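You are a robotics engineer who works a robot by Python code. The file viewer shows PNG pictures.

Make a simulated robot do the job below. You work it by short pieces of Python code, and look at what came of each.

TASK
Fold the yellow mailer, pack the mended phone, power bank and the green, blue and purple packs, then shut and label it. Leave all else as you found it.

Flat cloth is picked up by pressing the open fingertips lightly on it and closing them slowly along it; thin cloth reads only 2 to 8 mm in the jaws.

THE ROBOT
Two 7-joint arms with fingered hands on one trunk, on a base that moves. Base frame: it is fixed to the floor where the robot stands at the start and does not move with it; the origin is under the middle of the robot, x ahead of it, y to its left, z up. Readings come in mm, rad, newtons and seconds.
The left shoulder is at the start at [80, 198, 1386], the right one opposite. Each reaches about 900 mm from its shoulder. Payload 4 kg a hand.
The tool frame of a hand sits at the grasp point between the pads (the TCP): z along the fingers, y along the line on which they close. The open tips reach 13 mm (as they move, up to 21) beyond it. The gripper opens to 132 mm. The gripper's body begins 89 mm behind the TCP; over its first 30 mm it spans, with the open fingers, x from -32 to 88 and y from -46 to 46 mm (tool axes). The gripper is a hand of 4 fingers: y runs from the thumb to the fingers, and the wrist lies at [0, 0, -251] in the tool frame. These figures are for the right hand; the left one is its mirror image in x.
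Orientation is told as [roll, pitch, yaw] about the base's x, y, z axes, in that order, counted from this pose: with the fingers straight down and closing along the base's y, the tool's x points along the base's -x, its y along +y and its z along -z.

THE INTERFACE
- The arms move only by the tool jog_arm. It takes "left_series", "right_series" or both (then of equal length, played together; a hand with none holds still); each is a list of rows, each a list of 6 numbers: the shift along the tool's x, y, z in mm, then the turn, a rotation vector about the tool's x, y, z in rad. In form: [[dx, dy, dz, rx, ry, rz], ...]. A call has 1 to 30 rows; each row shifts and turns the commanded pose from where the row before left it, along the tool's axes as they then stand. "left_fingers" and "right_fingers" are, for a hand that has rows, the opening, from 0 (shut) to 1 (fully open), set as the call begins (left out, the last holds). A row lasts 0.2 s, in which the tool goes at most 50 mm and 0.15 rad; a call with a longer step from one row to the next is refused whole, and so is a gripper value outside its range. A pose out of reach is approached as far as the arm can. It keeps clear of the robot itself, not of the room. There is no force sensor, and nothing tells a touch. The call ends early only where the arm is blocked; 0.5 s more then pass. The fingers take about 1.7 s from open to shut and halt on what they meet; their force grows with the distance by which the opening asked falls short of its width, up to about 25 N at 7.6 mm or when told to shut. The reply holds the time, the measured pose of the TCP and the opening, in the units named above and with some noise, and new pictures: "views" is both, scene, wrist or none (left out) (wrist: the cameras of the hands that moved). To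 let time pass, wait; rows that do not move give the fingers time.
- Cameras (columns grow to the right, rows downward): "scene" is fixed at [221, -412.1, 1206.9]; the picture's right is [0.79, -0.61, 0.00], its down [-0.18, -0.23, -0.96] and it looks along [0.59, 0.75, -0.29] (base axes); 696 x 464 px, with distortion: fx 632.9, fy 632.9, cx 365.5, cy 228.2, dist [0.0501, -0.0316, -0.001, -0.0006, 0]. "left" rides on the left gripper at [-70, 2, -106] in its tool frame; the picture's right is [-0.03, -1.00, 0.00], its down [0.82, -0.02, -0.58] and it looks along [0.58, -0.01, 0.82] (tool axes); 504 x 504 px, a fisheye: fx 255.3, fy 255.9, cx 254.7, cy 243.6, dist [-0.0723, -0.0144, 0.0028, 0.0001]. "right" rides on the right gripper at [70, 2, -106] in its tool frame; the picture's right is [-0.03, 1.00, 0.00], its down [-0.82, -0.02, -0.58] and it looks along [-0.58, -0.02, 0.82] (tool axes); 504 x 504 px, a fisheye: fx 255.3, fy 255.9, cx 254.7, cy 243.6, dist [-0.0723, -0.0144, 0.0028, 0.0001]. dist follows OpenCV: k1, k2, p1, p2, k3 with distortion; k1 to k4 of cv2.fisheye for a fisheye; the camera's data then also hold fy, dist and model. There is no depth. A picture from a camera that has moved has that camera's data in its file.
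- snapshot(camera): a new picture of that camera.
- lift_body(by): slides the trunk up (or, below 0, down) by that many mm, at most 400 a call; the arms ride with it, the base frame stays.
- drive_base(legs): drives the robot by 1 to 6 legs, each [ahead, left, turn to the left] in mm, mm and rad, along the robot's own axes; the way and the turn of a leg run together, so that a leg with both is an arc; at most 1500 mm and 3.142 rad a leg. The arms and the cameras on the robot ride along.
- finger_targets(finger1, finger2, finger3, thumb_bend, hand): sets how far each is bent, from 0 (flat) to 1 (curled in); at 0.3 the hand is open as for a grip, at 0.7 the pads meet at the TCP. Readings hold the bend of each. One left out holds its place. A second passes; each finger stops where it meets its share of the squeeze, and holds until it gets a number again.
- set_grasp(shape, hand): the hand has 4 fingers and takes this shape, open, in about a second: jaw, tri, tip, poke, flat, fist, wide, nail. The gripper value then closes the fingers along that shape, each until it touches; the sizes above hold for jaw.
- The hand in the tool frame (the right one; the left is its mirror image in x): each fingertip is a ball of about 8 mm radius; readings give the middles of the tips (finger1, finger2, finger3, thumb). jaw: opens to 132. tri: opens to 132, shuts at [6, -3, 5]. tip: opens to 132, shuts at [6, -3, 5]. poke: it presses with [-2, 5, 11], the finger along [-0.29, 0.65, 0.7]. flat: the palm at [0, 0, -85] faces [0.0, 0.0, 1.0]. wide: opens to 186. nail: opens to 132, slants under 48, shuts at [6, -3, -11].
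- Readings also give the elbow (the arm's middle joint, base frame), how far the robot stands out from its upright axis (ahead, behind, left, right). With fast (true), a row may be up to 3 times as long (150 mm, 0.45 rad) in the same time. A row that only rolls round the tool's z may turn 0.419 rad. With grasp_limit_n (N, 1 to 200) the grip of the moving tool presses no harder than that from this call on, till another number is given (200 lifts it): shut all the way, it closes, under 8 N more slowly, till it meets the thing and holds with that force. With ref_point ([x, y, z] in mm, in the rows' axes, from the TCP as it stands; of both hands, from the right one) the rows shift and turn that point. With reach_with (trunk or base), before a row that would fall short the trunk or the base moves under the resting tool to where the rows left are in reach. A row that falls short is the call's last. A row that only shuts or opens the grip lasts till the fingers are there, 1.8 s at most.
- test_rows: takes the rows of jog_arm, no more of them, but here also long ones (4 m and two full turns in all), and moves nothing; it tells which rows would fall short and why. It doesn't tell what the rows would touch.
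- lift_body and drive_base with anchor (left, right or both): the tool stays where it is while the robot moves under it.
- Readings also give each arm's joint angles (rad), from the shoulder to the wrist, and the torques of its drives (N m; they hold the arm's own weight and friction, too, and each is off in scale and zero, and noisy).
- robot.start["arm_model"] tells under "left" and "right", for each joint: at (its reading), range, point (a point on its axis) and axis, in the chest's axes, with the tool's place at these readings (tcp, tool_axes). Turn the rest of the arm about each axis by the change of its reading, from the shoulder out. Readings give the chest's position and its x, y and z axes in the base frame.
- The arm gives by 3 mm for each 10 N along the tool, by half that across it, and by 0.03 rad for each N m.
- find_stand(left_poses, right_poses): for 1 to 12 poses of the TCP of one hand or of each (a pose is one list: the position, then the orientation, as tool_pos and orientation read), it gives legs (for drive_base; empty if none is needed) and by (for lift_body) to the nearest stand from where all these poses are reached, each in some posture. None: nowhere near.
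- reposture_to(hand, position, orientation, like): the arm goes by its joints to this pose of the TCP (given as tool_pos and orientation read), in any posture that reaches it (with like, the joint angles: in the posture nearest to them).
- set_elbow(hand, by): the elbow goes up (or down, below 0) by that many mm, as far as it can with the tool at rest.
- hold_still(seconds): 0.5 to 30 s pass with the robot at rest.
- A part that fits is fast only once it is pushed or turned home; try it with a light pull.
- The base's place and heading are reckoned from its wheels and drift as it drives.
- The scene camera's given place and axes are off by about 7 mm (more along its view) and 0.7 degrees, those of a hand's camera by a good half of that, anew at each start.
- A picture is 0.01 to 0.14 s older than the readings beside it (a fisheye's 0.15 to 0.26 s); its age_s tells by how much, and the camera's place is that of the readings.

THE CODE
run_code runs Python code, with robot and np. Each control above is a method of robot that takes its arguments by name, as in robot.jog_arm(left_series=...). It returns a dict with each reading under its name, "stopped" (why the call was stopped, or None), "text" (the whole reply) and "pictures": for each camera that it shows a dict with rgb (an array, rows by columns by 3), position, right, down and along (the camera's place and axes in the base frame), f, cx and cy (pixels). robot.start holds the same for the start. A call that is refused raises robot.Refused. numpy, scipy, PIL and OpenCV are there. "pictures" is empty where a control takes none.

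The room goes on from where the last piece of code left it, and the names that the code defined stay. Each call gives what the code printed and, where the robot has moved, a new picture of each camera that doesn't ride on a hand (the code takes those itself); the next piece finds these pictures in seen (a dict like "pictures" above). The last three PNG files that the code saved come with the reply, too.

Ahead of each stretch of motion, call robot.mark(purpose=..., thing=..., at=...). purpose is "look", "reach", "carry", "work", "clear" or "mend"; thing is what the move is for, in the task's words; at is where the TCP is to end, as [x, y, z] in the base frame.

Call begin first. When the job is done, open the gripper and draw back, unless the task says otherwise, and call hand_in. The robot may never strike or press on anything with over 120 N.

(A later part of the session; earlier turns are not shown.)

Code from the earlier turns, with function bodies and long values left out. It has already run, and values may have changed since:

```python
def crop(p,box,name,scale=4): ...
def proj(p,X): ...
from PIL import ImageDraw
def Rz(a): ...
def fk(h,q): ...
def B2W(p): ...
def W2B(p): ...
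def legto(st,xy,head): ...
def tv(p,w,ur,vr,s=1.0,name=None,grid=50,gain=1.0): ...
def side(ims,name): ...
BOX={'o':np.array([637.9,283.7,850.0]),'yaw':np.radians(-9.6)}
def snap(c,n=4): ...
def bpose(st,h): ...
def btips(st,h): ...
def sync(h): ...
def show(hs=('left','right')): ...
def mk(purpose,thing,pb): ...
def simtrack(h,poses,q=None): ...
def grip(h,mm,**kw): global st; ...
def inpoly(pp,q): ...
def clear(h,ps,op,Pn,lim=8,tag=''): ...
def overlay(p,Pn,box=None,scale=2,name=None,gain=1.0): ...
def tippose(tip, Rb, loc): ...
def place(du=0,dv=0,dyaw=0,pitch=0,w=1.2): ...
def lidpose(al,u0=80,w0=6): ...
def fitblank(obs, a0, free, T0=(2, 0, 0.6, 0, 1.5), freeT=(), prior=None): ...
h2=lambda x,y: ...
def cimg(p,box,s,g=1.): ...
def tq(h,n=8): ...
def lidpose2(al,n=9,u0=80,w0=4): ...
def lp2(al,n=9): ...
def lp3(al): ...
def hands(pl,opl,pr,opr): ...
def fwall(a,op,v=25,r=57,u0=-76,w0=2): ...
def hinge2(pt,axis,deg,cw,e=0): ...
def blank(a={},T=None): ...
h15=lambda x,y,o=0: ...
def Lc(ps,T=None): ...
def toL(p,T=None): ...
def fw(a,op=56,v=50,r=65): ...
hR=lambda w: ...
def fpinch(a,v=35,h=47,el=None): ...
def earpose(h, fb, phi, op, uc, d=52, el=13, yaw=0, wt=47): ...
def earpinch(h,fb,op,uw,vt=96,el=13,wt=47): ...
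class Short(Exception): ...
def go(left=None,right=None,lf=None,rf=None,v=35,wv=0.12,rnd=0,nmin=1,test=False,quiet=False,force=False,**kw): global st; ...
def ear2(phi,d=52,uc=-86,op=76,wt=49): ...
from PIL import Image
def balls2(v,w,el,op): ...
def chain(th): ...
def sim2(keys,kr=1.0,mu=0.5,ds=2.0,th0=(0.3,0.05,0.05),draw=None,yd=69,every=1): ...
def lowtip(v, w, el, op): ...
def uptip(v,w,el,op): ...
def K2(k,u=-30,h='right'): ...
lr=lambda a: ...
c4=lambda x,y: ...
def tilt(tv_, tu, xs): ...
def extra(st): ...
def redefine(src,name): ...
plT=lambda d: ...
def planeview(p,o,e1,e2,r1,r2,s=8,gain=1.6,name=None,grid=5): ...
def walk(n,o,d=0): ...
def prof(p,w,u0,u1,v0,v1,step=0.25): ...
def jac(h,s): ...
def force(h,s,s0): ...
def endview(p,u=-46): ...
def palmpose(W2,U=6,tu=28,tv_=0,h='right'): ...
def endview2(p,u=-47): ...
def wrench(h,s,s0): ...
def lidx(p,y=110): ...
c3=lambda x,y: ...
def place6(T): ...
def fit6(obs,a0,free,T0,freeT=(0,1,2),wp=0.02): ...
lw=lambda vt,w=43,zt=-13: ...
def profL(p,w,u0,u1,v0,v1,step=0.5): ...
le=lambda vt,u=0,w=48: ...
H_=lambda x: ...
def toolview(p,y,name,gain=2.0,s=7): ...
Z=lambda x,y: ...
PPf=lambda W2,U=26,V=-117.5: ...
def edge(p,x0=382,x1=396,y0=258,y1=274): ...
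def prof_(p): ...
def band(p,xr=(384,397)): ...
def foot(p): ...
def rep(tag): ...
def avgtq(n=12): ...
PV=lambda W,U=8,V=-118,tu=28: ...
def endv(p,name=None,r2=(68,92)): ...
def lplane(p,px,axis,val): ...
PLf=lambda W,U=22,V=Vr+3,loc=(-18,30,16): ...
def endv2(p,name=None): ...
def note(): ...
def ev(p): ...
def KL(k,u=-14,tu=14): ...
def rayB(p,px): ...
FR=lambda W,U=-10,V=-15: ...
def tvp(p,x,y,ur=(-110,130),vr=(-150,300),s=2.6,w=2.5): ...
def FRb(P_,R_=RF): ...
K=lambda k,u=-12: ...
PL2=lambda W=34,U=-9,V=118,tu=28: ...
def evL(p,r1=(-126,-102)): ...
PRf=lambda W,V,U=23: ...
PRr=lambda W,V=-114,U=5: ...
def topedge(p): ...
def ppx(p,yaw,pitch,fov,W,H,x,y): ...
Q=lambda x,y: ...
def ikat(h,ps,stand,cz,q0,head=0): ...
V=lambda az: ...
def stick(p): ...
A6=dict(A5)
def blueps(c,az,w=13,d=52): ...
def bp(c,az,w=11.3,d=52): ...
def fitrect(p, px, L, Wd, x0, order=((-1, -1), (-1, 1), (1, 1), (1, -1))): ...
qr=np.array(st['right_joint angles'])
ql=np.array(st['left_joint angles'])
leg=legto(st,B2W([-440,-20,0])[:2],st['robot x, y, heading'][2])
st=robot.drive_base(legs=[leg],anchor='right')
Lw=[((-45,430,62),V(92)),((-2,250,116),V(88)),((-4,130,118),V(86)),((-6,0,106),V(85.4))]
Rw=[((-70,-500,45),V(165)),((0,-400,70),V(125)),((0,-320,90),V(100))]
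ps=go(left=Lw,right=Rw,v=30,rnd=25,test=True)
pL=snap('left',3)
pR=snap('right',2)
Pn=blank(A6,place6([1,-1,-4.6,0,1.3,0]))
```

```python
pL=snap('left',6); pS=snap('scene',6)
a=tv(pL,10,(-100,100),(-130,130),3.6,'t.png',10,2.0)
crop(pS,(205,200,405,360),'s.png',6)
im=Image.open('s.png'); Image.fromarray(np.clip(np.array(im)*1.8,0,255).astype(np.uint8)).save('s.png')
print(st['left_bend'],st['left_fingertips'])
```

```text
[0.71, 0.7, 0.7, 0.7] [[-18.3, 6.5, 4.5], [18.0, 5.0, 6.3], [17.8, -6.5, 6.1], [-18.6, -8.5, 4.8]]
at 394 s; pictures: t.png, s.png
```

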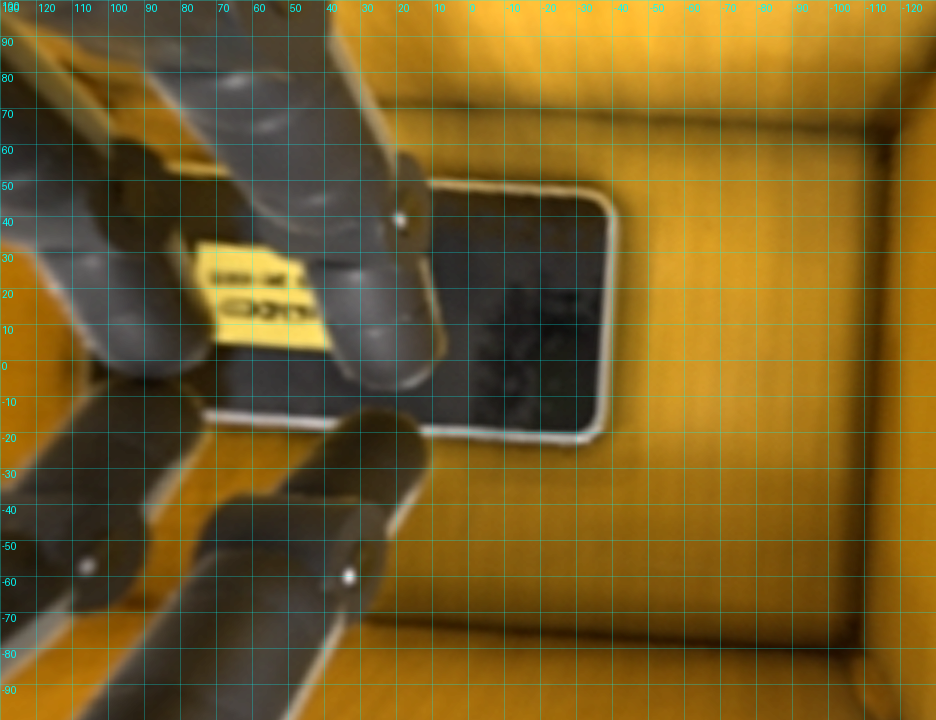

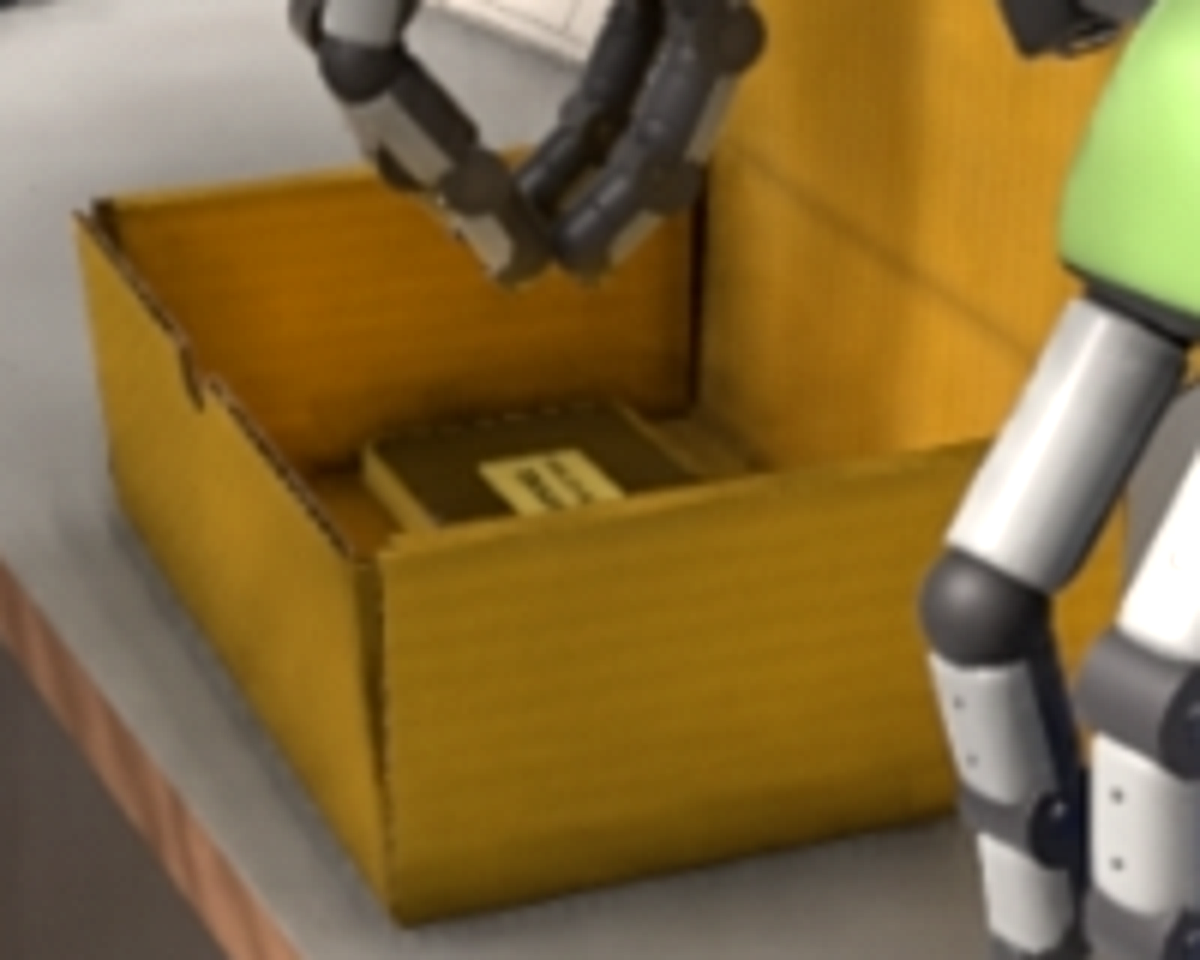

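```python
TB=[0,-1,-4.6,0,1.3,0]; Pn=blank(A6,place6(TB))
PB={k:Pn[k] for k in ('f','b','lid','tuck','wL','wR','iL','iR')}
for w in (90,50,16): clear('left',((9,33,w),V(86.3)),95,PB,lim=12)
mk('mend','mended phone',(9,33,16))
go(left=[((7,33,78),V(86.3))],lf=96,nmin=6,quiet=True,grasp_limit_n=200)
go(left=[((9.5,33,42),V(86.3))],v=18)
pL=snap('left',3)
a=tv(pL,10.5,(-100,100),(-90,130),3.6,'t.png',10,2.0)
print(btips(st,'left').round(1))
```

```text
left [ 9. 33. 90.] b:tip+y-x:9 lid:mid+y-x:7
 left [ 9. 33. 50.] b:mid+y-x:6 lid:prox+y-x:7
 left [ 9. 33. 16.] b:mid+y-x:6 lid:prox+y-x:10 tuck:wrist:12 TABLE:tip+y+x:3
left tcp [ 9.8 33.3 41.4] z [-0.  0. -1.] x [0.07 1.   0.  ] err [ 0.3  0.3 -0.6] 0.005 w 94.3 q [-0.36 -0.38  1.26  0.81  0.7  -2.08  1.01]
t 396.8 chest [198.4, 336.7, 1378.7] stopped None
[[ 64.2  11.4  36.4]
 [ 66.8  47.5  36.6]
 [-44.8  54.6  37.1]
 [-47.8  19.   36.3]]
at 397 s; pictures: scene, t.png
```

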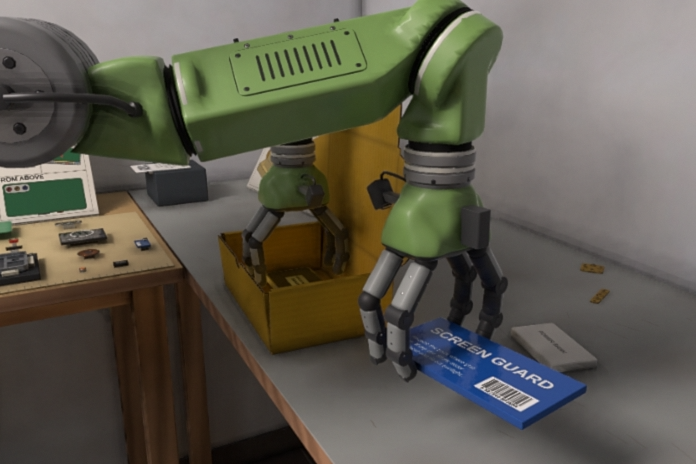

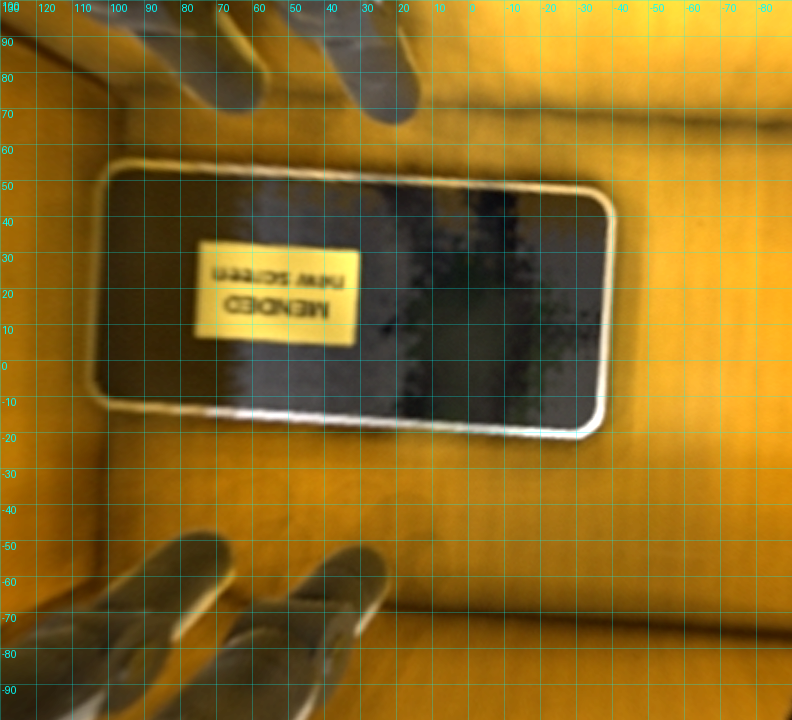

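```python
go(left=[((11,33,14),V(86))],v=12)
print(btips(st,'left').round(1))
grip('left',0,grasp_limit_n=7.5)
show(['left']); print(btips(st,'left').round(1))
pL=snap('left',2)
a=tv(pL,10.5,(-100,100),(-90,130),3.6,'t.png',10,2.0)
```

```text
left tcp [12.1 32.9 18.2] z [ 0. -0. -1.] x [0.07 1.   0.  ] err [ 1.1 -0.1  4.2] 0.005 w 96.3 q [-0.36 -0.34  1.19  0.79  0.66 -1.99  0.96]
t 397.9 chest [197.7, 337.9, 1377.9] stopped None
[[ 65.9  11.4  12.3]
 [ 67.9  47.   12.8]
 [-42.5  54.3  13.4]
 [-45.5  18.6  12.8]]
left width 88.3 None
left tcp [10.7 33.3 16.7] z [ 0. -0. -1.] x [0.07 1.   0.  ] err [-0.3  0.3  2.7] 0.004 w 88.3 q [-0.36 -0.34  1.19  0.79  0.66 -2.    0.96]
t 398.8 chest [198.7, 337.6, 1378.6] stopped None
[[ 61.7  11.8  11.9]
 [ 61.5  48.2  12.2]
 [-42.2  55.8  10.9]
 [-40.5  18.9  12.4]]
at 399 s; pictures: scene, t.png
```

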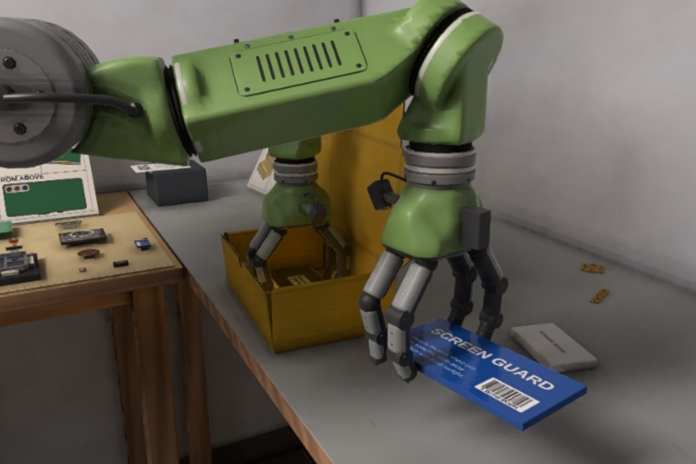

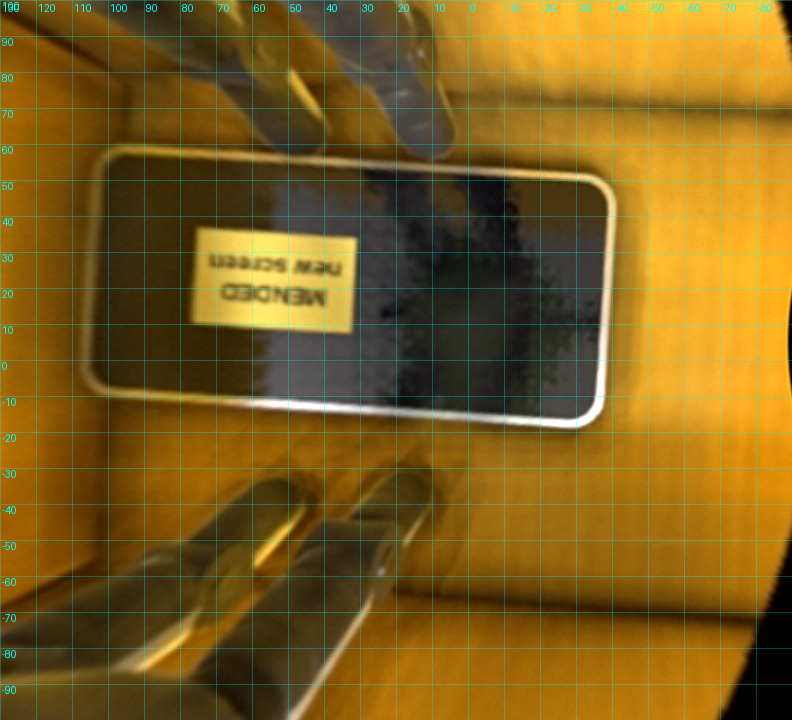

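```python
go(left=[((12,33,17.8),V(86))],nmin=2,quiet=True)
grip('left',0,grasp_limit_n=9)
show(['left']); print(btips(st,'left').round(1))
pL=snap('left',2)
a=tv(pL,10.5,(-100,100),(-90,130),3.6,'t.png',10,2.0)
```

```text
left width 78.0 None
left tcp [11.5 33.8 17.5] z [ 0.  0. -1.] x [0.07 1.   0.  ] err [-0.5  0.8 -0.3] 0.006 w 78.0 q [-0.36 -0.35  1.19  0.79  0.66 -2.    0.96]
t 400.6 chest [199.1, 337.5, 1378.6] stopped None
[[ 60.2  12.   13. ]
 [ 62.5  48.3  13.1]
 [-22.7  54.3  13. ]
 [-39.8  19.7  13.2]]
at 401 s; pictures: scene, t.png
```

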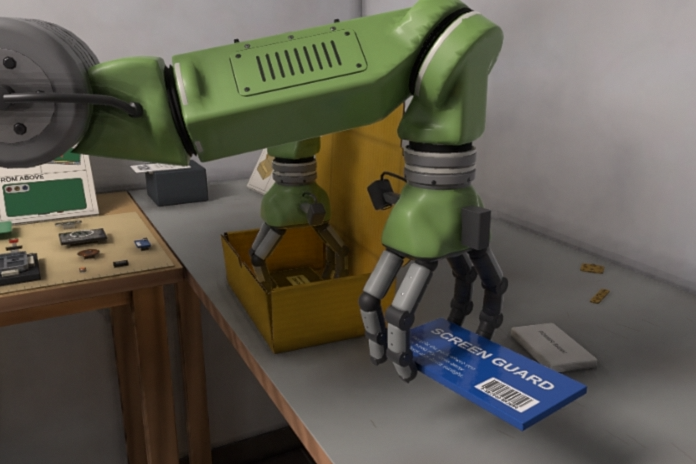

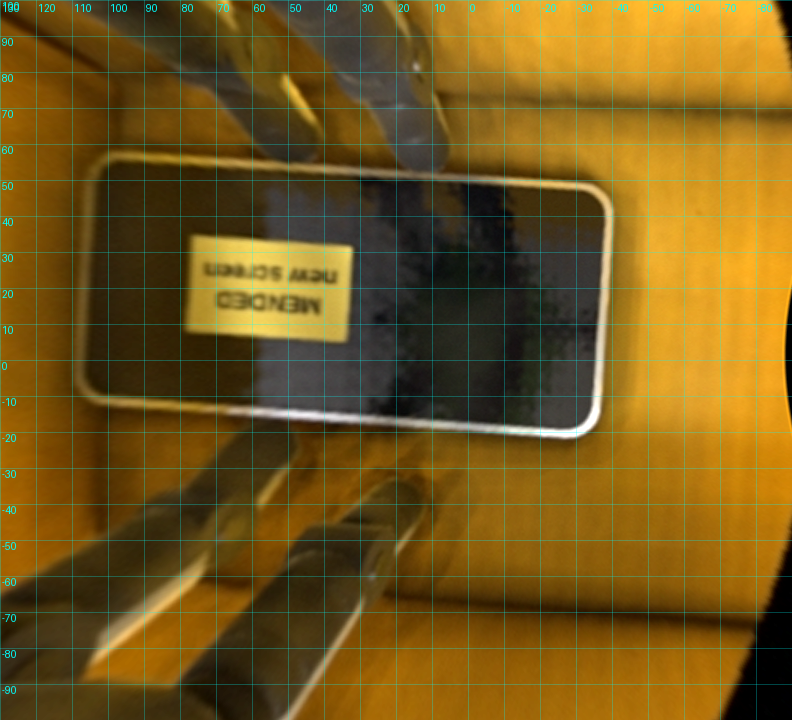

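```python
mk('mend','mended phone',(-2,-2,19))
go(left=[((11,31,19.3),V(86)),((-2,-3,19.3),V(85.4))],v=10)
print(btips(st,'left').round(1))
pL=snap('left',2)
a=tv(pL,11,(-100,100),(-130,130),3.4,'t.png',10,2.0)
```

```text
left tcp [-4.1 -1.9 16.3] z [-0.    0.01 -1.  ] x [0.08 1.   0.01] err [-2.1  1.1 -3. ] 0.009 w 63.8 q [-0.46 -0.34  1.2   0.77  0.65 -2.    1.04]
t 402.5 chest [198.1, 336.3, 1378.7] stopped None
[[ 39.2 -24.2  10.6]
 [ 42.7  12.6  11.4]
 [-38.3  18.9  12.2]
 [-43.6 -16.9  11.3]]
at 403 s; pictures: scene, t.png
```

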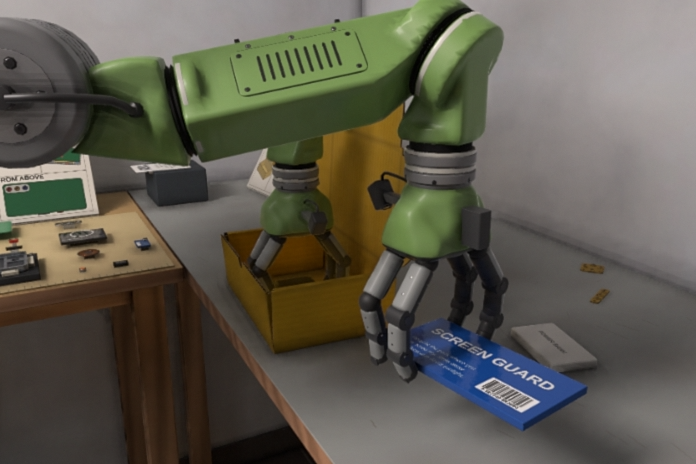

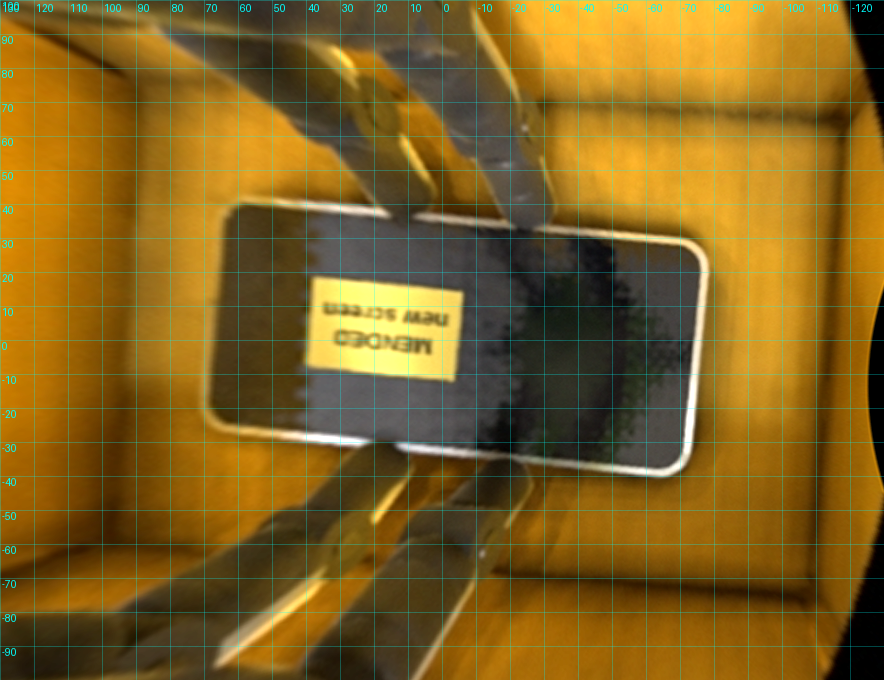

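```python
TB=[3,-2,-4.6,0,1.3,0]; Pn=blank(A6,place6(TB)); PB={k:Pn[k] for k in ('f','b','lid','tuck','wL','wR','iL','iR')}
Lw=[((-4,-2,112),V(85.4)),((-8,340,125),V(88))]
Rw=[((-22,-215,116),V(88)),((-18,-110,116),V(86)),((2,53,112),V(85.4))]
ps=go(left=Lw,right=Rw,v=30,rnd=15,test=True)
cv=lambda x:(W2B(x[0]),Rz(-BOX['yaw'])@x[1])
for a,b in list(zip(ps['left'],ps['right']))[::2]:
    clear('left',cv(a),80,PB,lim=12); clear('right',cv(b),80,PB,lim=12); print('   ',hands(cv(a),80,cv(b),80))
simtrack('right',ps['right'][::3])
```

```text
16 rows every row is in reach
 left [-2. -3. 19.] TABLE:tip+y+x:6
 right [  -0. -320.   90.] 
    hands R:cam L:cam 155
 left [-3. -3. 62.] 
 right [  -8. -284.   99.] 
    hands R:cam L:cam 110
 left [ -4.  11. 112.] 
 right [ -18. -236.  111.] 
    hands R:cam L:cam 71
 left [ -5.  68. 115.] 
 right [ -21. -186.  116.] 
    hands R:cam L:cam 79
 left [ -5. 125. 117.] 
 right [ -19. -135.  116.] 
    hands R:cam L:cam 85
 left [ -6. 183. 119.] 
 right [-15. -85. 115.] 
    hands R:cam L:cam 92
 left [ -7. 240. 121.] 
 right [ -9. -35. 114.] 
    hands R:cam L:cam 99
 left [ -7. 297. 123.] 
 right [ -3.  15. 113.] 
    hands R:cam L:cam 105
 left [ -8. 340. 125.] 
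 right [  2.  53. 112.] 
    hands R:cam L:cam 111
[  -0. -320.   90.] [ 0.27 -0.55  1.5   0.8   0.78 -2.2   0.33] 0.0 knee [  -5. -176. -144.] elb [ 147. -217. -210.]
[ -13. -260.  105.] [ 0.11 -0.7   1.63  0.85  0.79 -2.22  0.62] 0.0 knee [ -29. -186. -128.] elb [ 126. -204. -199.]
[ -21. -186.  116.] [-0.1  -0.75  1.66  0.9   0.82 -2.27  0.97] 0.0 knee [ -35. -210. -123.] elb [ 118. -194. -198.]
[ -18. -110.  116.] [-0.31 -0.66  1.66  0.79  0.81 -2.25  1.18] 0.0 knee [ -19. -230. -133.] elb [ 134. -181. -193.]
[ -9. -35. 114.] [-0.48 -0.45  1.58  0.64  0.79 -2.22  1.34] 0.0 knee [  14. -232. -151.] elb [ 162. -155. -190.]
[  0.  40. 112.] [-0.62 -0.18  1.43  0.49  0.76 -2.18  1.46] 0.0 knee [  55. -216. -165.] elb [ 194. -116. -183.]
at 403 s; pictures: scene
```

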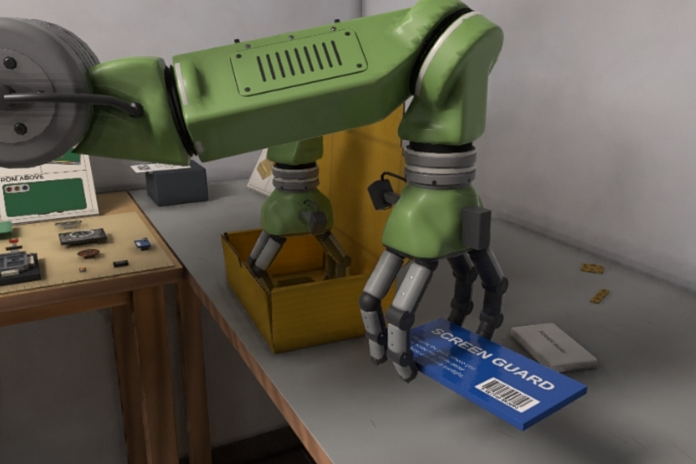

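```python
mk('clear','mended phone',(-8,340,125))
grip('left',80,grasp_limit_n=200)
mk('carry','blue pack',(2,53,112))
go(left=Lw,right=Rw,v=26,rnd=15)
pS=snap('scene',4); pR=snap('right',3)
Pn=blank(A6,place6(TB))
overlay(pR,{k:Pn[k] for k in ('base','f','b','lid','iL','iR','sL')},None,2,'o.png',1.3)
wr=bpose(st,'right')[0][2]
a=tv(pR,wr+1,(-100,100),(-130,130),3.2,'t.png',10,1.3)
```

```text
left width 81.1 None
left tcp [ -8.  340.  124.7] z [ 0.  0. -1.] x [0.04 1.   0.  ] err [-0.   0.  -0.3] 0.007 w 81.3 q [ 0.43 -0.45  1.45  0.89  0.92 -2.42  0.45]
right tcp [  1.7  51.6 112.3] z [-0.  0. -1.] x [0.08 1.   0.  ] err [-0.3 -1.4  0.3] 0.003 w 76.5 q [-0.64 -0.13  1.33  0.59  0.8  -2.23  1.51]
t 408.6 chest [197.9, 338.7, 1378.2] stopped None
at 409 s; pictures: scene, o.png, t.png
```

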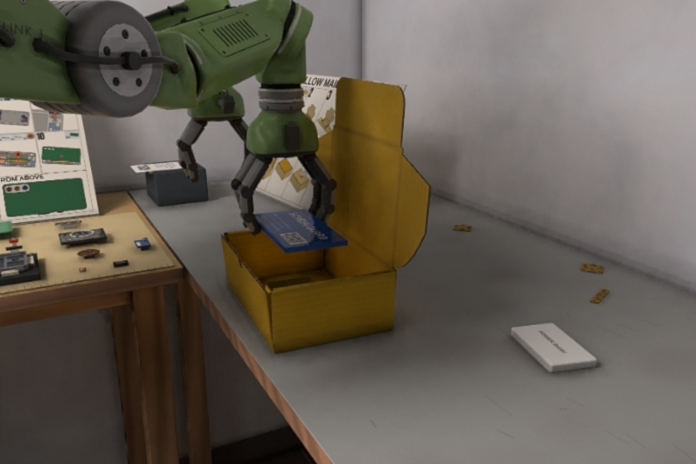

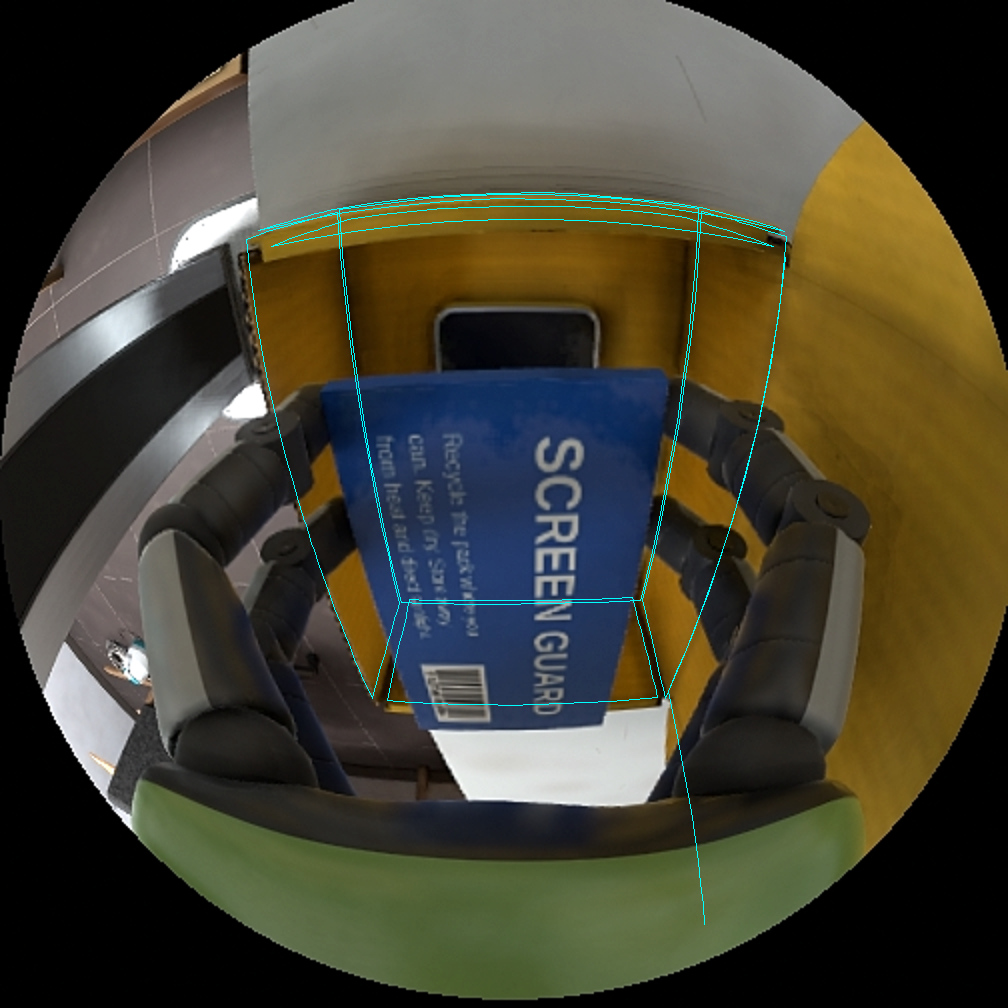

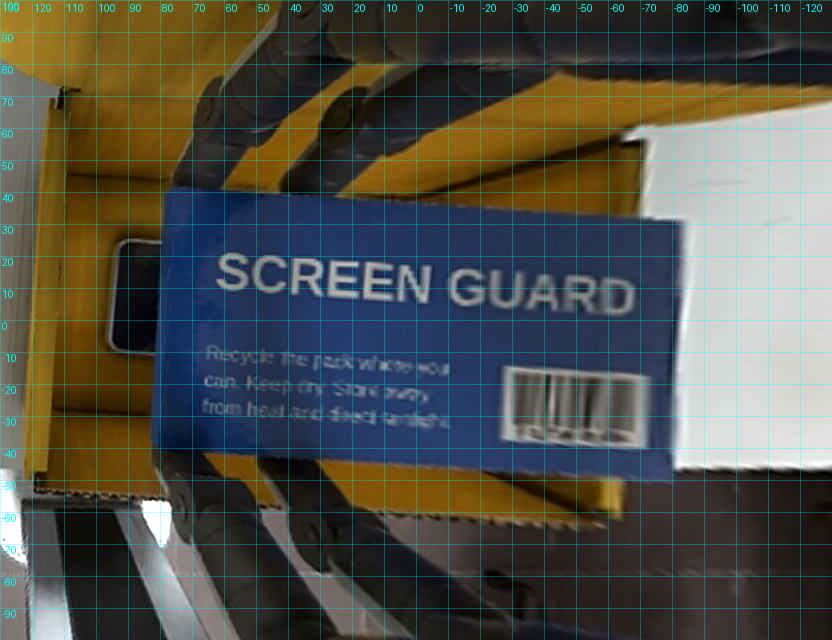

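```python
mk('carry','blue pack',(8,50.5,17))
go(right=[((8,51.5,85),V(85)),((8,51.5,30),V(85))],v=24,quiet=True)
go(right=[((8,51.5,16.5),V(85))],v=7)
print(btips(st,'right').round(1))
pR=snap('right',2)
a=tv(pR,18,(-100,100),(-130,130),3.2,'t.png',10,1.5)
Rw=[((8,51,108),V(85)),((-24,-110,110),V(86)),((-20,-250,104),V(86)),((70,-315,80),V(82)),((185,-280,55),V(78)),((212,-262,42),V(77))]
ps=go(right=Rw,v=38,rnd=25,test=True)
for b in ps['right'][2::2]: clear('right',cv(b),80,PB,lim=14)
simtrack('right',ps['right'][::3])
```

```text
right tcp [ 8.  49.7 17.1] z [-0. -0. -1.] x [ 0.09  1.   -0.  ] err [ 0.  -1.8  0.6] 0.005 w 76.4 q [-0.63 -0.05  1.05  0.58  0.63 -1.94  1.34]
t 410.8 chest [197.9, 338.7, 1378.3] stopped None
[[ 53.4  63.9  12.2]
 [ 51.2  28.6  11.9]
 [-41.1  36.3  12.4]
 [-38.3  72.   12.6]]
19 rows every row is in reach
 right [ 8. 51. 71.] lid:prox+y+x:13
 right [ -1.   8. 109.] 
 right [-15. -63. 109.] 
 right [ -23. -135.  109.] 
 right [ -21. -207.  106.] 
 right [   6. -269.   97.] 
 right [  64. -308.   82.] 
 right [ 133. -296.   66.] 
 right [ 198. -271.   49.] 
[ 8. 52. 16.] [-0.63 -0.04  1.04  0.58  0.62 -1.93  1.34] 0.0 knee [  73. -202. -168.] elb [ 204. -108. -228.]
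[  6.  42. 104.] [-0.61 -0.14  1.33  0.57  0.77 -2.19  1.47] 0.0 knee [  60. -212. -166.] elb [ 198. -114. -195.]
[-15. -63. 109.] [-0.42 -0.51  1.5   0.83  0.84 -2.3   1.33] 0.0 knee [   3. -232. -146.] elb [ 150. -167. -208.]
[ -22. -171.  107.] [-0.14 -0.68  1.51  1.02  0.87 -2.34  1.07] 0.0 knee [ -26. -213. -130.] elb [ 120. -193. -218.]
[   6. -269.   97.] [ 0.14 -0.51  1.39  0.96  0.86 -2.33  0.81] 0.0 knee [  -3. -187. -147.] elb [ 148. -208. -226.]
[  99. -306.   74.] [ 0.19  0.01  1.05  0.69  0.75 -2.17  0.72] 0.0 knee [  80. -199. -168.] elb [ 241. -229. -220.]
[ 198. -271.   49.] [ 0.09  0.6   0.51  0.42  0.59 -1.86  0.71] 0.0 knee [ 173. -207. -138.] elb [ 339. -223. -180.]
at 411 s; pictures: scene, t.png
```

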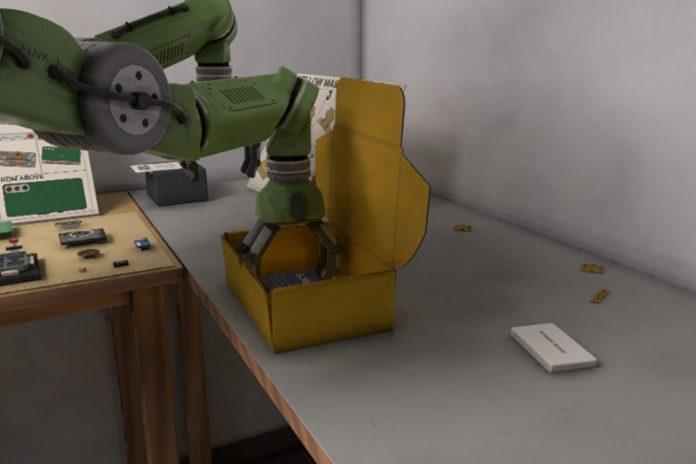

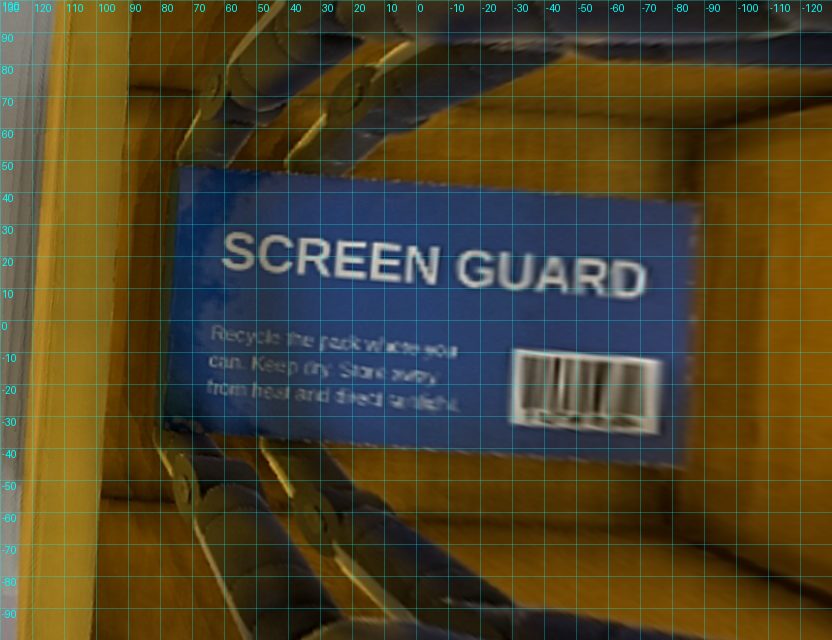

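```python
mk('clear','blue pack',(8,51,108))
grip('right',93,grasp_limit_n=200)
mk('reach','power bank',(212,-262,42))
go(right=Rw,v=38,rnd=25)
pR=snap('right',3); pS=snap('scene',4)
a=tv(pR,12,(150,280),(-340,-180),4,'t.png',10,1.0)
```

```text
right width 96.4 None
right tcp [ 210.5 -265.1   41.3] z [ 0.  0. -1.] x [0.22 0.97 0.  ] err [-1.5 -3.1 -0.7] 0.002 w 92.9 q [ 0.08  0.71  0.44  0.31  0.54 -1.75  0.69]
t 417.0 chest [198.7, 337.7, 1378.6] stopped None
at 417 s; pictures: scene, t.png
```

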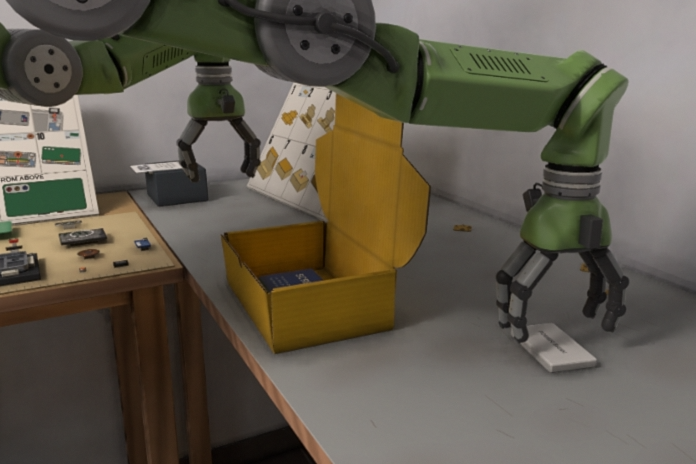

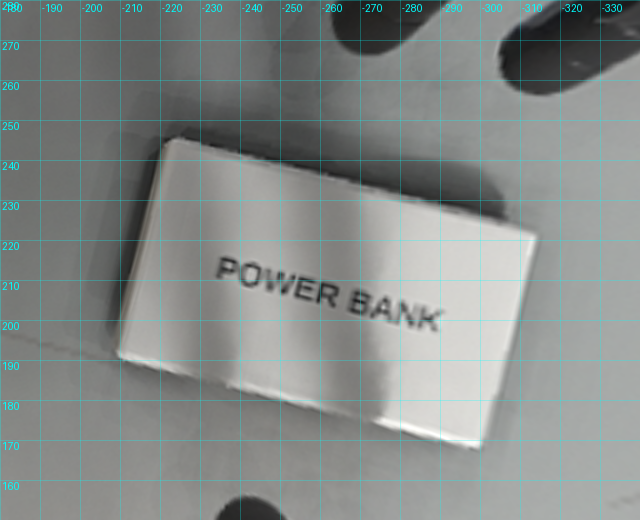

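```python
pS=snap('scene',8)
im=Image.fromarray(pS['rgb']).crop((500,310,610,385)).resize((1100,750),Image.BICUBIC); d=ImageDraw.Draw(im)
C=np.array([(246,-223.5),(221.5,-314),(168,-300),(191,-210)])
for w,col in ((0,'red'),(12,'cyan')):
    q=(proj(pS,np.array([B2W([c[0],c[1],w]) for c in C]))+.5-[500,310])*10
    d.line([tuple(x) for x in q]+[tuple(q[0])],fill=col)
im.save('s.png')
```

```text
at 417 s; pictures: s.png
```

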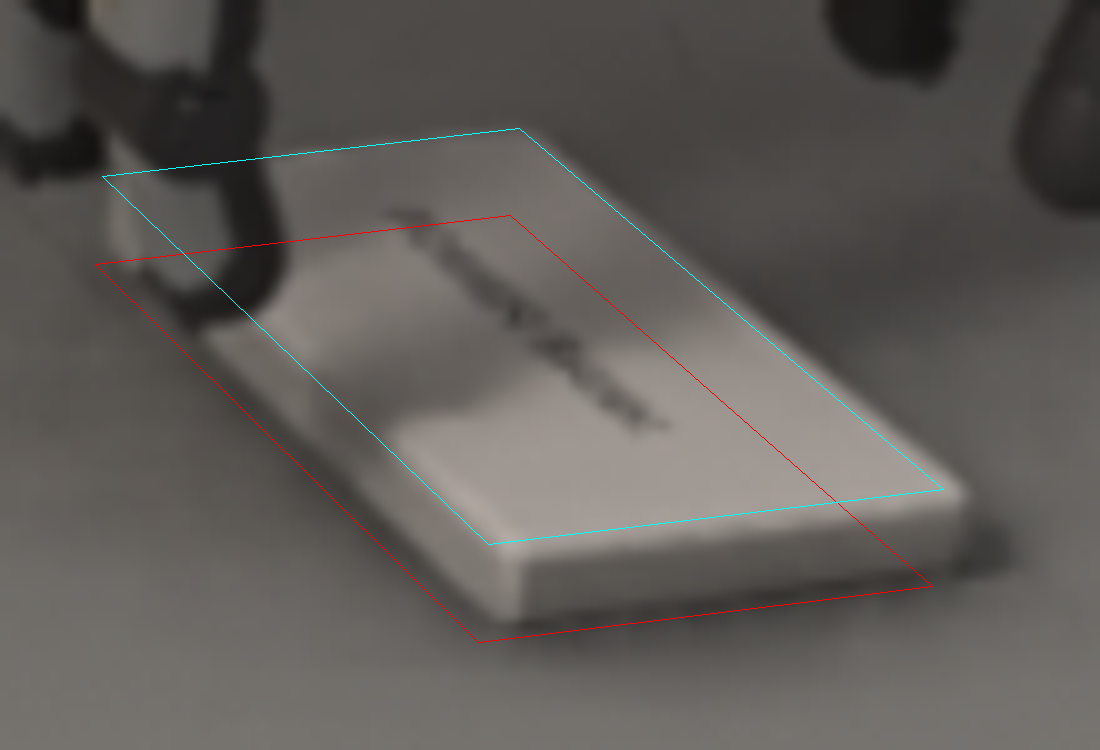

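```python
mk('reach','power bank',(207,-262,13))
go(right=[((208.3,-259.5,24),V(75.3)),((208.3,-259.5,11.8),V(75.3))],rf=68,v=9)
print(btips(st,'right').round(1))
pR=snap('right',2)
a=tv(pR,11,(150,280),(-340,-180),4,'t.png',10,1.0)
```

```text
right tcp [ 209.2 -262.1   15.2] z [ 0.   -0.01 -1.  ] x [ 0.25  0.97 -0.  ] err [ 0.9 -2.6  3.4] 0.007 w 67.5 q [ 0.07  0.76  0.32  0.3   0.49 -1.65  0.67]
t 418.5 chest [199.5, 339.2, 1377.7] stopped None
[[ 252.9 -255.3   10.7]
 [ 244.9 -290.5   10. ]
 [ 165.5 -269.6   10.1]
 [ 172.8 -234.    10.9]]
at 418 s; pictures: scene, t.png
```

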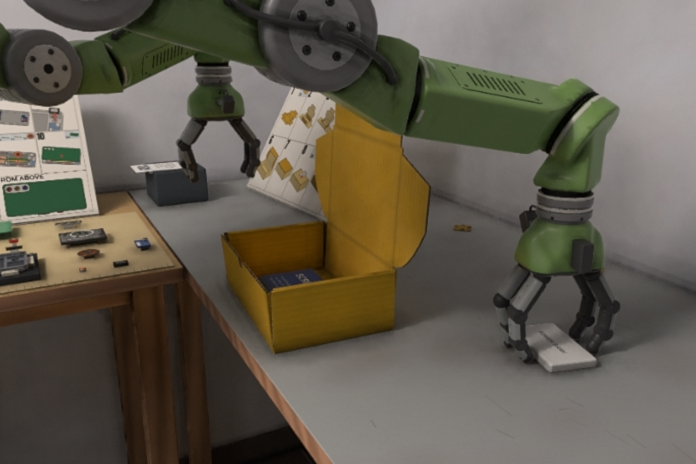

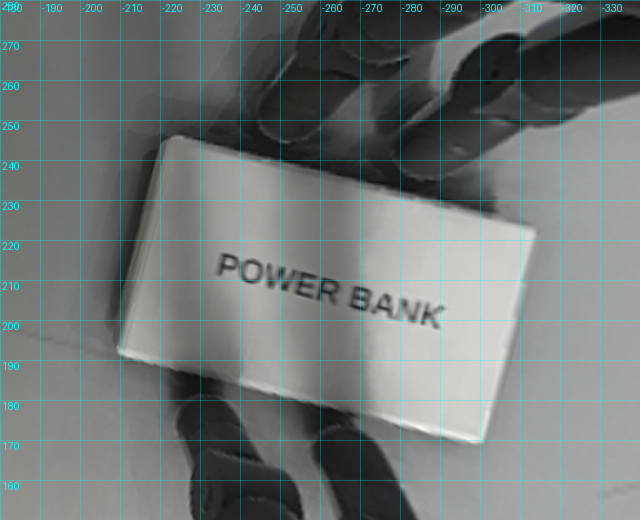

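```python
s0=st
go(right=[((208,-259.5,9.3),V(75.3))],nmin=2)
print(btips(st,'right').round(1), force('right',st,s0))
grip('right',0,grasp_limit_n=11)
show(['right']); print(btips(st,'right').round(1))
pR0=snap('right',2)
```

```text
right tcp [ 209.8 -262.2   15.4] z [ 0.   -0.01 -1.  ] x [ 0.25  0.97 -0.  ] err [ 1.8 -2.7  6.1] 0.007 w 67.9 q [ 0.07  0.78  0.31  0.29  0.49 -1.64  0.67]
t 419.1 chest [199.1, 339.2, 1377.7] stopped None
[[ 253.5 -255.4   10.9]
 [ 246.3 -289.8   10.5]
 [ 164.4 -268.4   10. ]
 [ 173.3 -234.1   11.1]] (array([ 0.9,  2.1, -5.1]), 5.6)
right width 55.8 None
right tcp [ 209.2 -260.8   14.2] z [ 0. -0. -1.] x [ 0.25  0.97 -0.  ] err [ 1.2 -1.3  4.9] 0.007 w 55.8 q [ 0.07  0.77  0.31  0.3   0.49 -1.64  0.67]
t 420.2 chest [199.3, 339.1, 1377.6] stopped None
[[ 249.6 -252.5    9.2]
 [ 240.  -287.3    8.9]
 [ 165.9 -268.4    8.7]
 [ 181.2 -235.4    9.5]]
at 420 s; pictures: scene
```

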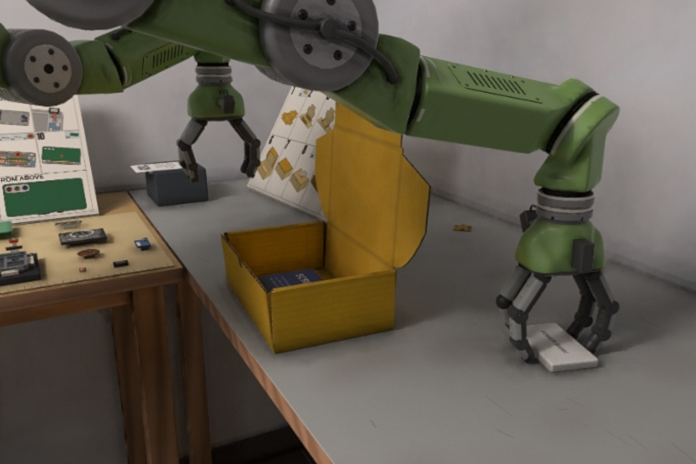

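```python
mk('carry','power bank',(208,-262,35))
go(right=[((208,-259.5,13.3),V(75.3))],rf=0,nmin=4)
print(btips(st,'right').round(1))
pR0=snap('right',2)
if st['right_gripper_width']<54.5:
    go(right=[((207,-261,34),V(75.3))],v=7)
    print(btips(st,'right').round(1))
pR=snap('right',2)
side([Image.fromarray(p['rgb']).crop((100,90,410,400)).resize((690,690),Image.BICUBIC) for p in (pR0,pR)],'h.png')
```

```text
right tcp [ 210.2 -261.4   14.1] z [ 0. -0. -1.] x [ 0.25  0.97 -0.  ] err [ 2.2 -1.9  0.8] 0.006 w 52.5 q [ 0.07  0.75  0.34  0.3   0.49 -1.65  0.68]
t 421.2 chest [200.0, 336.7, 1378.3] stopped None
[[ 249.4 -252.6    8.4]
 [ 240.1 -287.4    9.2]
 [ 172.2 -270.2   10.1]
 [ 182.8 -236.2    8.7]]
right tcp [ 205.8 -260.9   33.9] z [-0. -0. -1.] x [ 0.25  0.97 -0.  ] err [-1.2  0.1 -0.1] 0.004 w 52.5 q [ 0.07  0.67  0.48  0.31  0.54 -1.75  0.72]
t 423.0 chest [200.0, 336.4, 1378.4] stopped None
[[ 245.  -252.2   28. ]
 [ 235.6 -287.    28.9]
 [ 167.8 -269.6   30. ]
 [ 178.4 -235.6   28.6]]
at 423 s; pictures: scene, h.png
```

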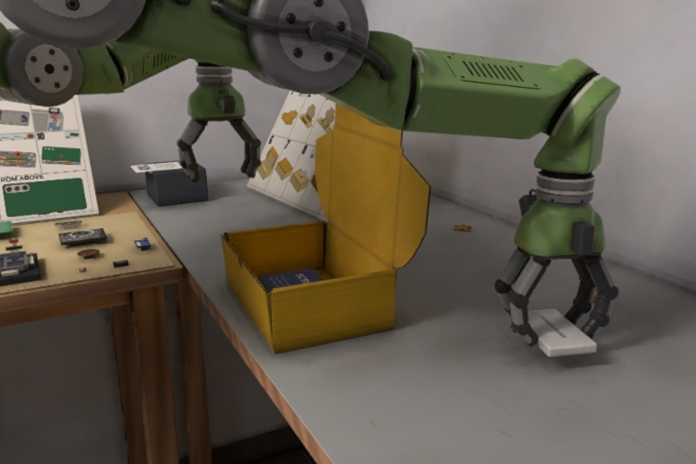

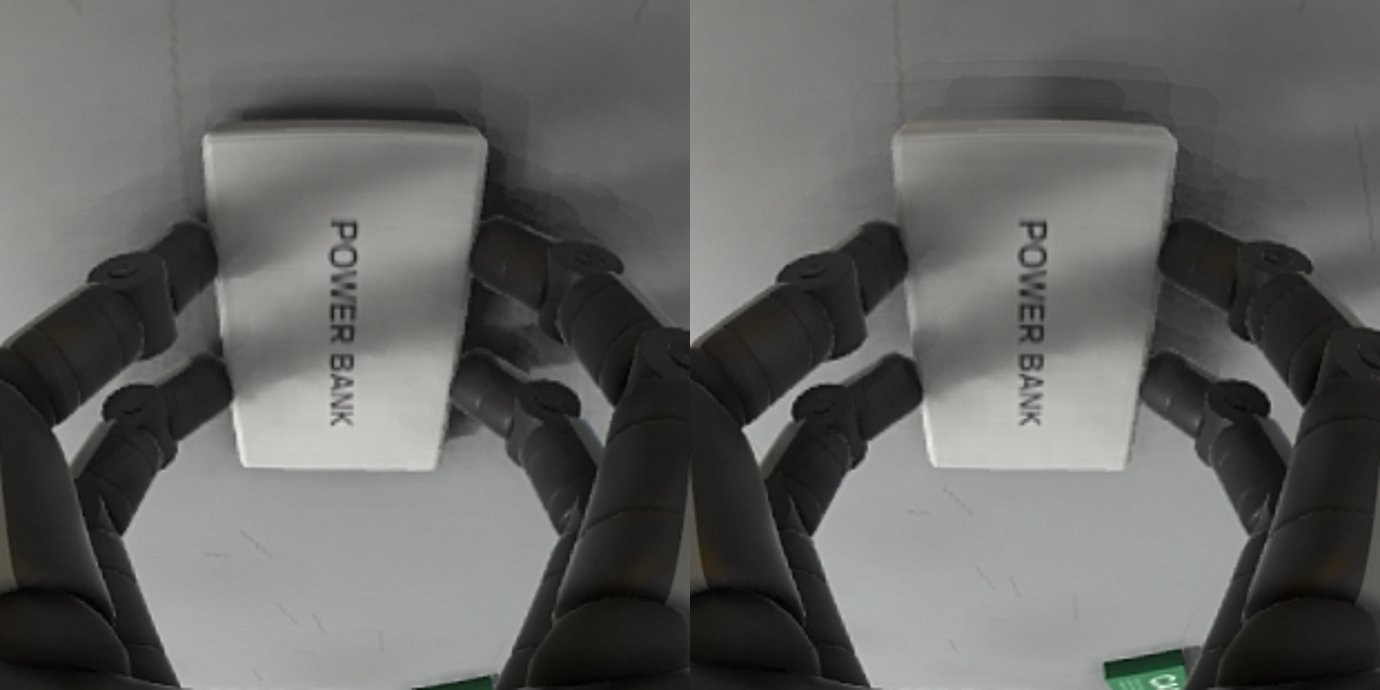

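```python
Rw=[((175,-285,58),V(77)),((70,-312,86),V(81)),((-16,-250,103),V(85)),((-20,-110,106),V(85.4)),((-2,0,104),V(85.4)),((6,50,92),V(85.4)),((6,51,45),V(85.4))]
ps=go(right=Rw,v=26,rnd=25,test=True)
for b in ps['right'][2::2]: clear('right',cv(b),53,PB,lim=12)
mk('carry','power bank',(6,50,45))
go(right=Rw,v=26,rnd=25)
pR=snap('right',3)
wr=bpose(st,'right')[0][2]
a=tv(pR,wr-3,(-100,100),(-130,130),3,None,10,1.5); b=tv(pR,18,(-100,100),(-130,130),3,None,10,1.5)
o=Image.new('RGB',(a.width,a.height*2)); o.paste(a,(0,0)); o.paste(b,(0,a.height)); o.save('t.png')
```

```text
25 rows every row is in reach
 right [ 180. -280.   53.] 
 right [ 136. -295.   69.] 
 right [  88. -307.   81.] 
 right [  43. -293.   91.] 
 right [   3. -264.   99.] 
 right [ -17. -220.  104.] 
 right [ -18. -170.  105.] 
 right [ -19. -120.  106.] 
 right [-13. -70. 105.] 
 right [ -5. -21. 104.] 
 right [ 3. 28. 97.] 
 right [ 6. 51. 58.] 
right tcp [ 3.9 50.3 45.5] z [ 0.  0. -1.] x [0.09 1.   0.  ] err [-2.1 -0.7  0.5] 0.005 w 52.5 q [-0.63 -0.1   1.18  0.56  0.66 -2.    1.38]
t 429.2 chest [199.6, 338.3, 1378.7] stopped None
at 429 s; pictures: scene, t.png
```

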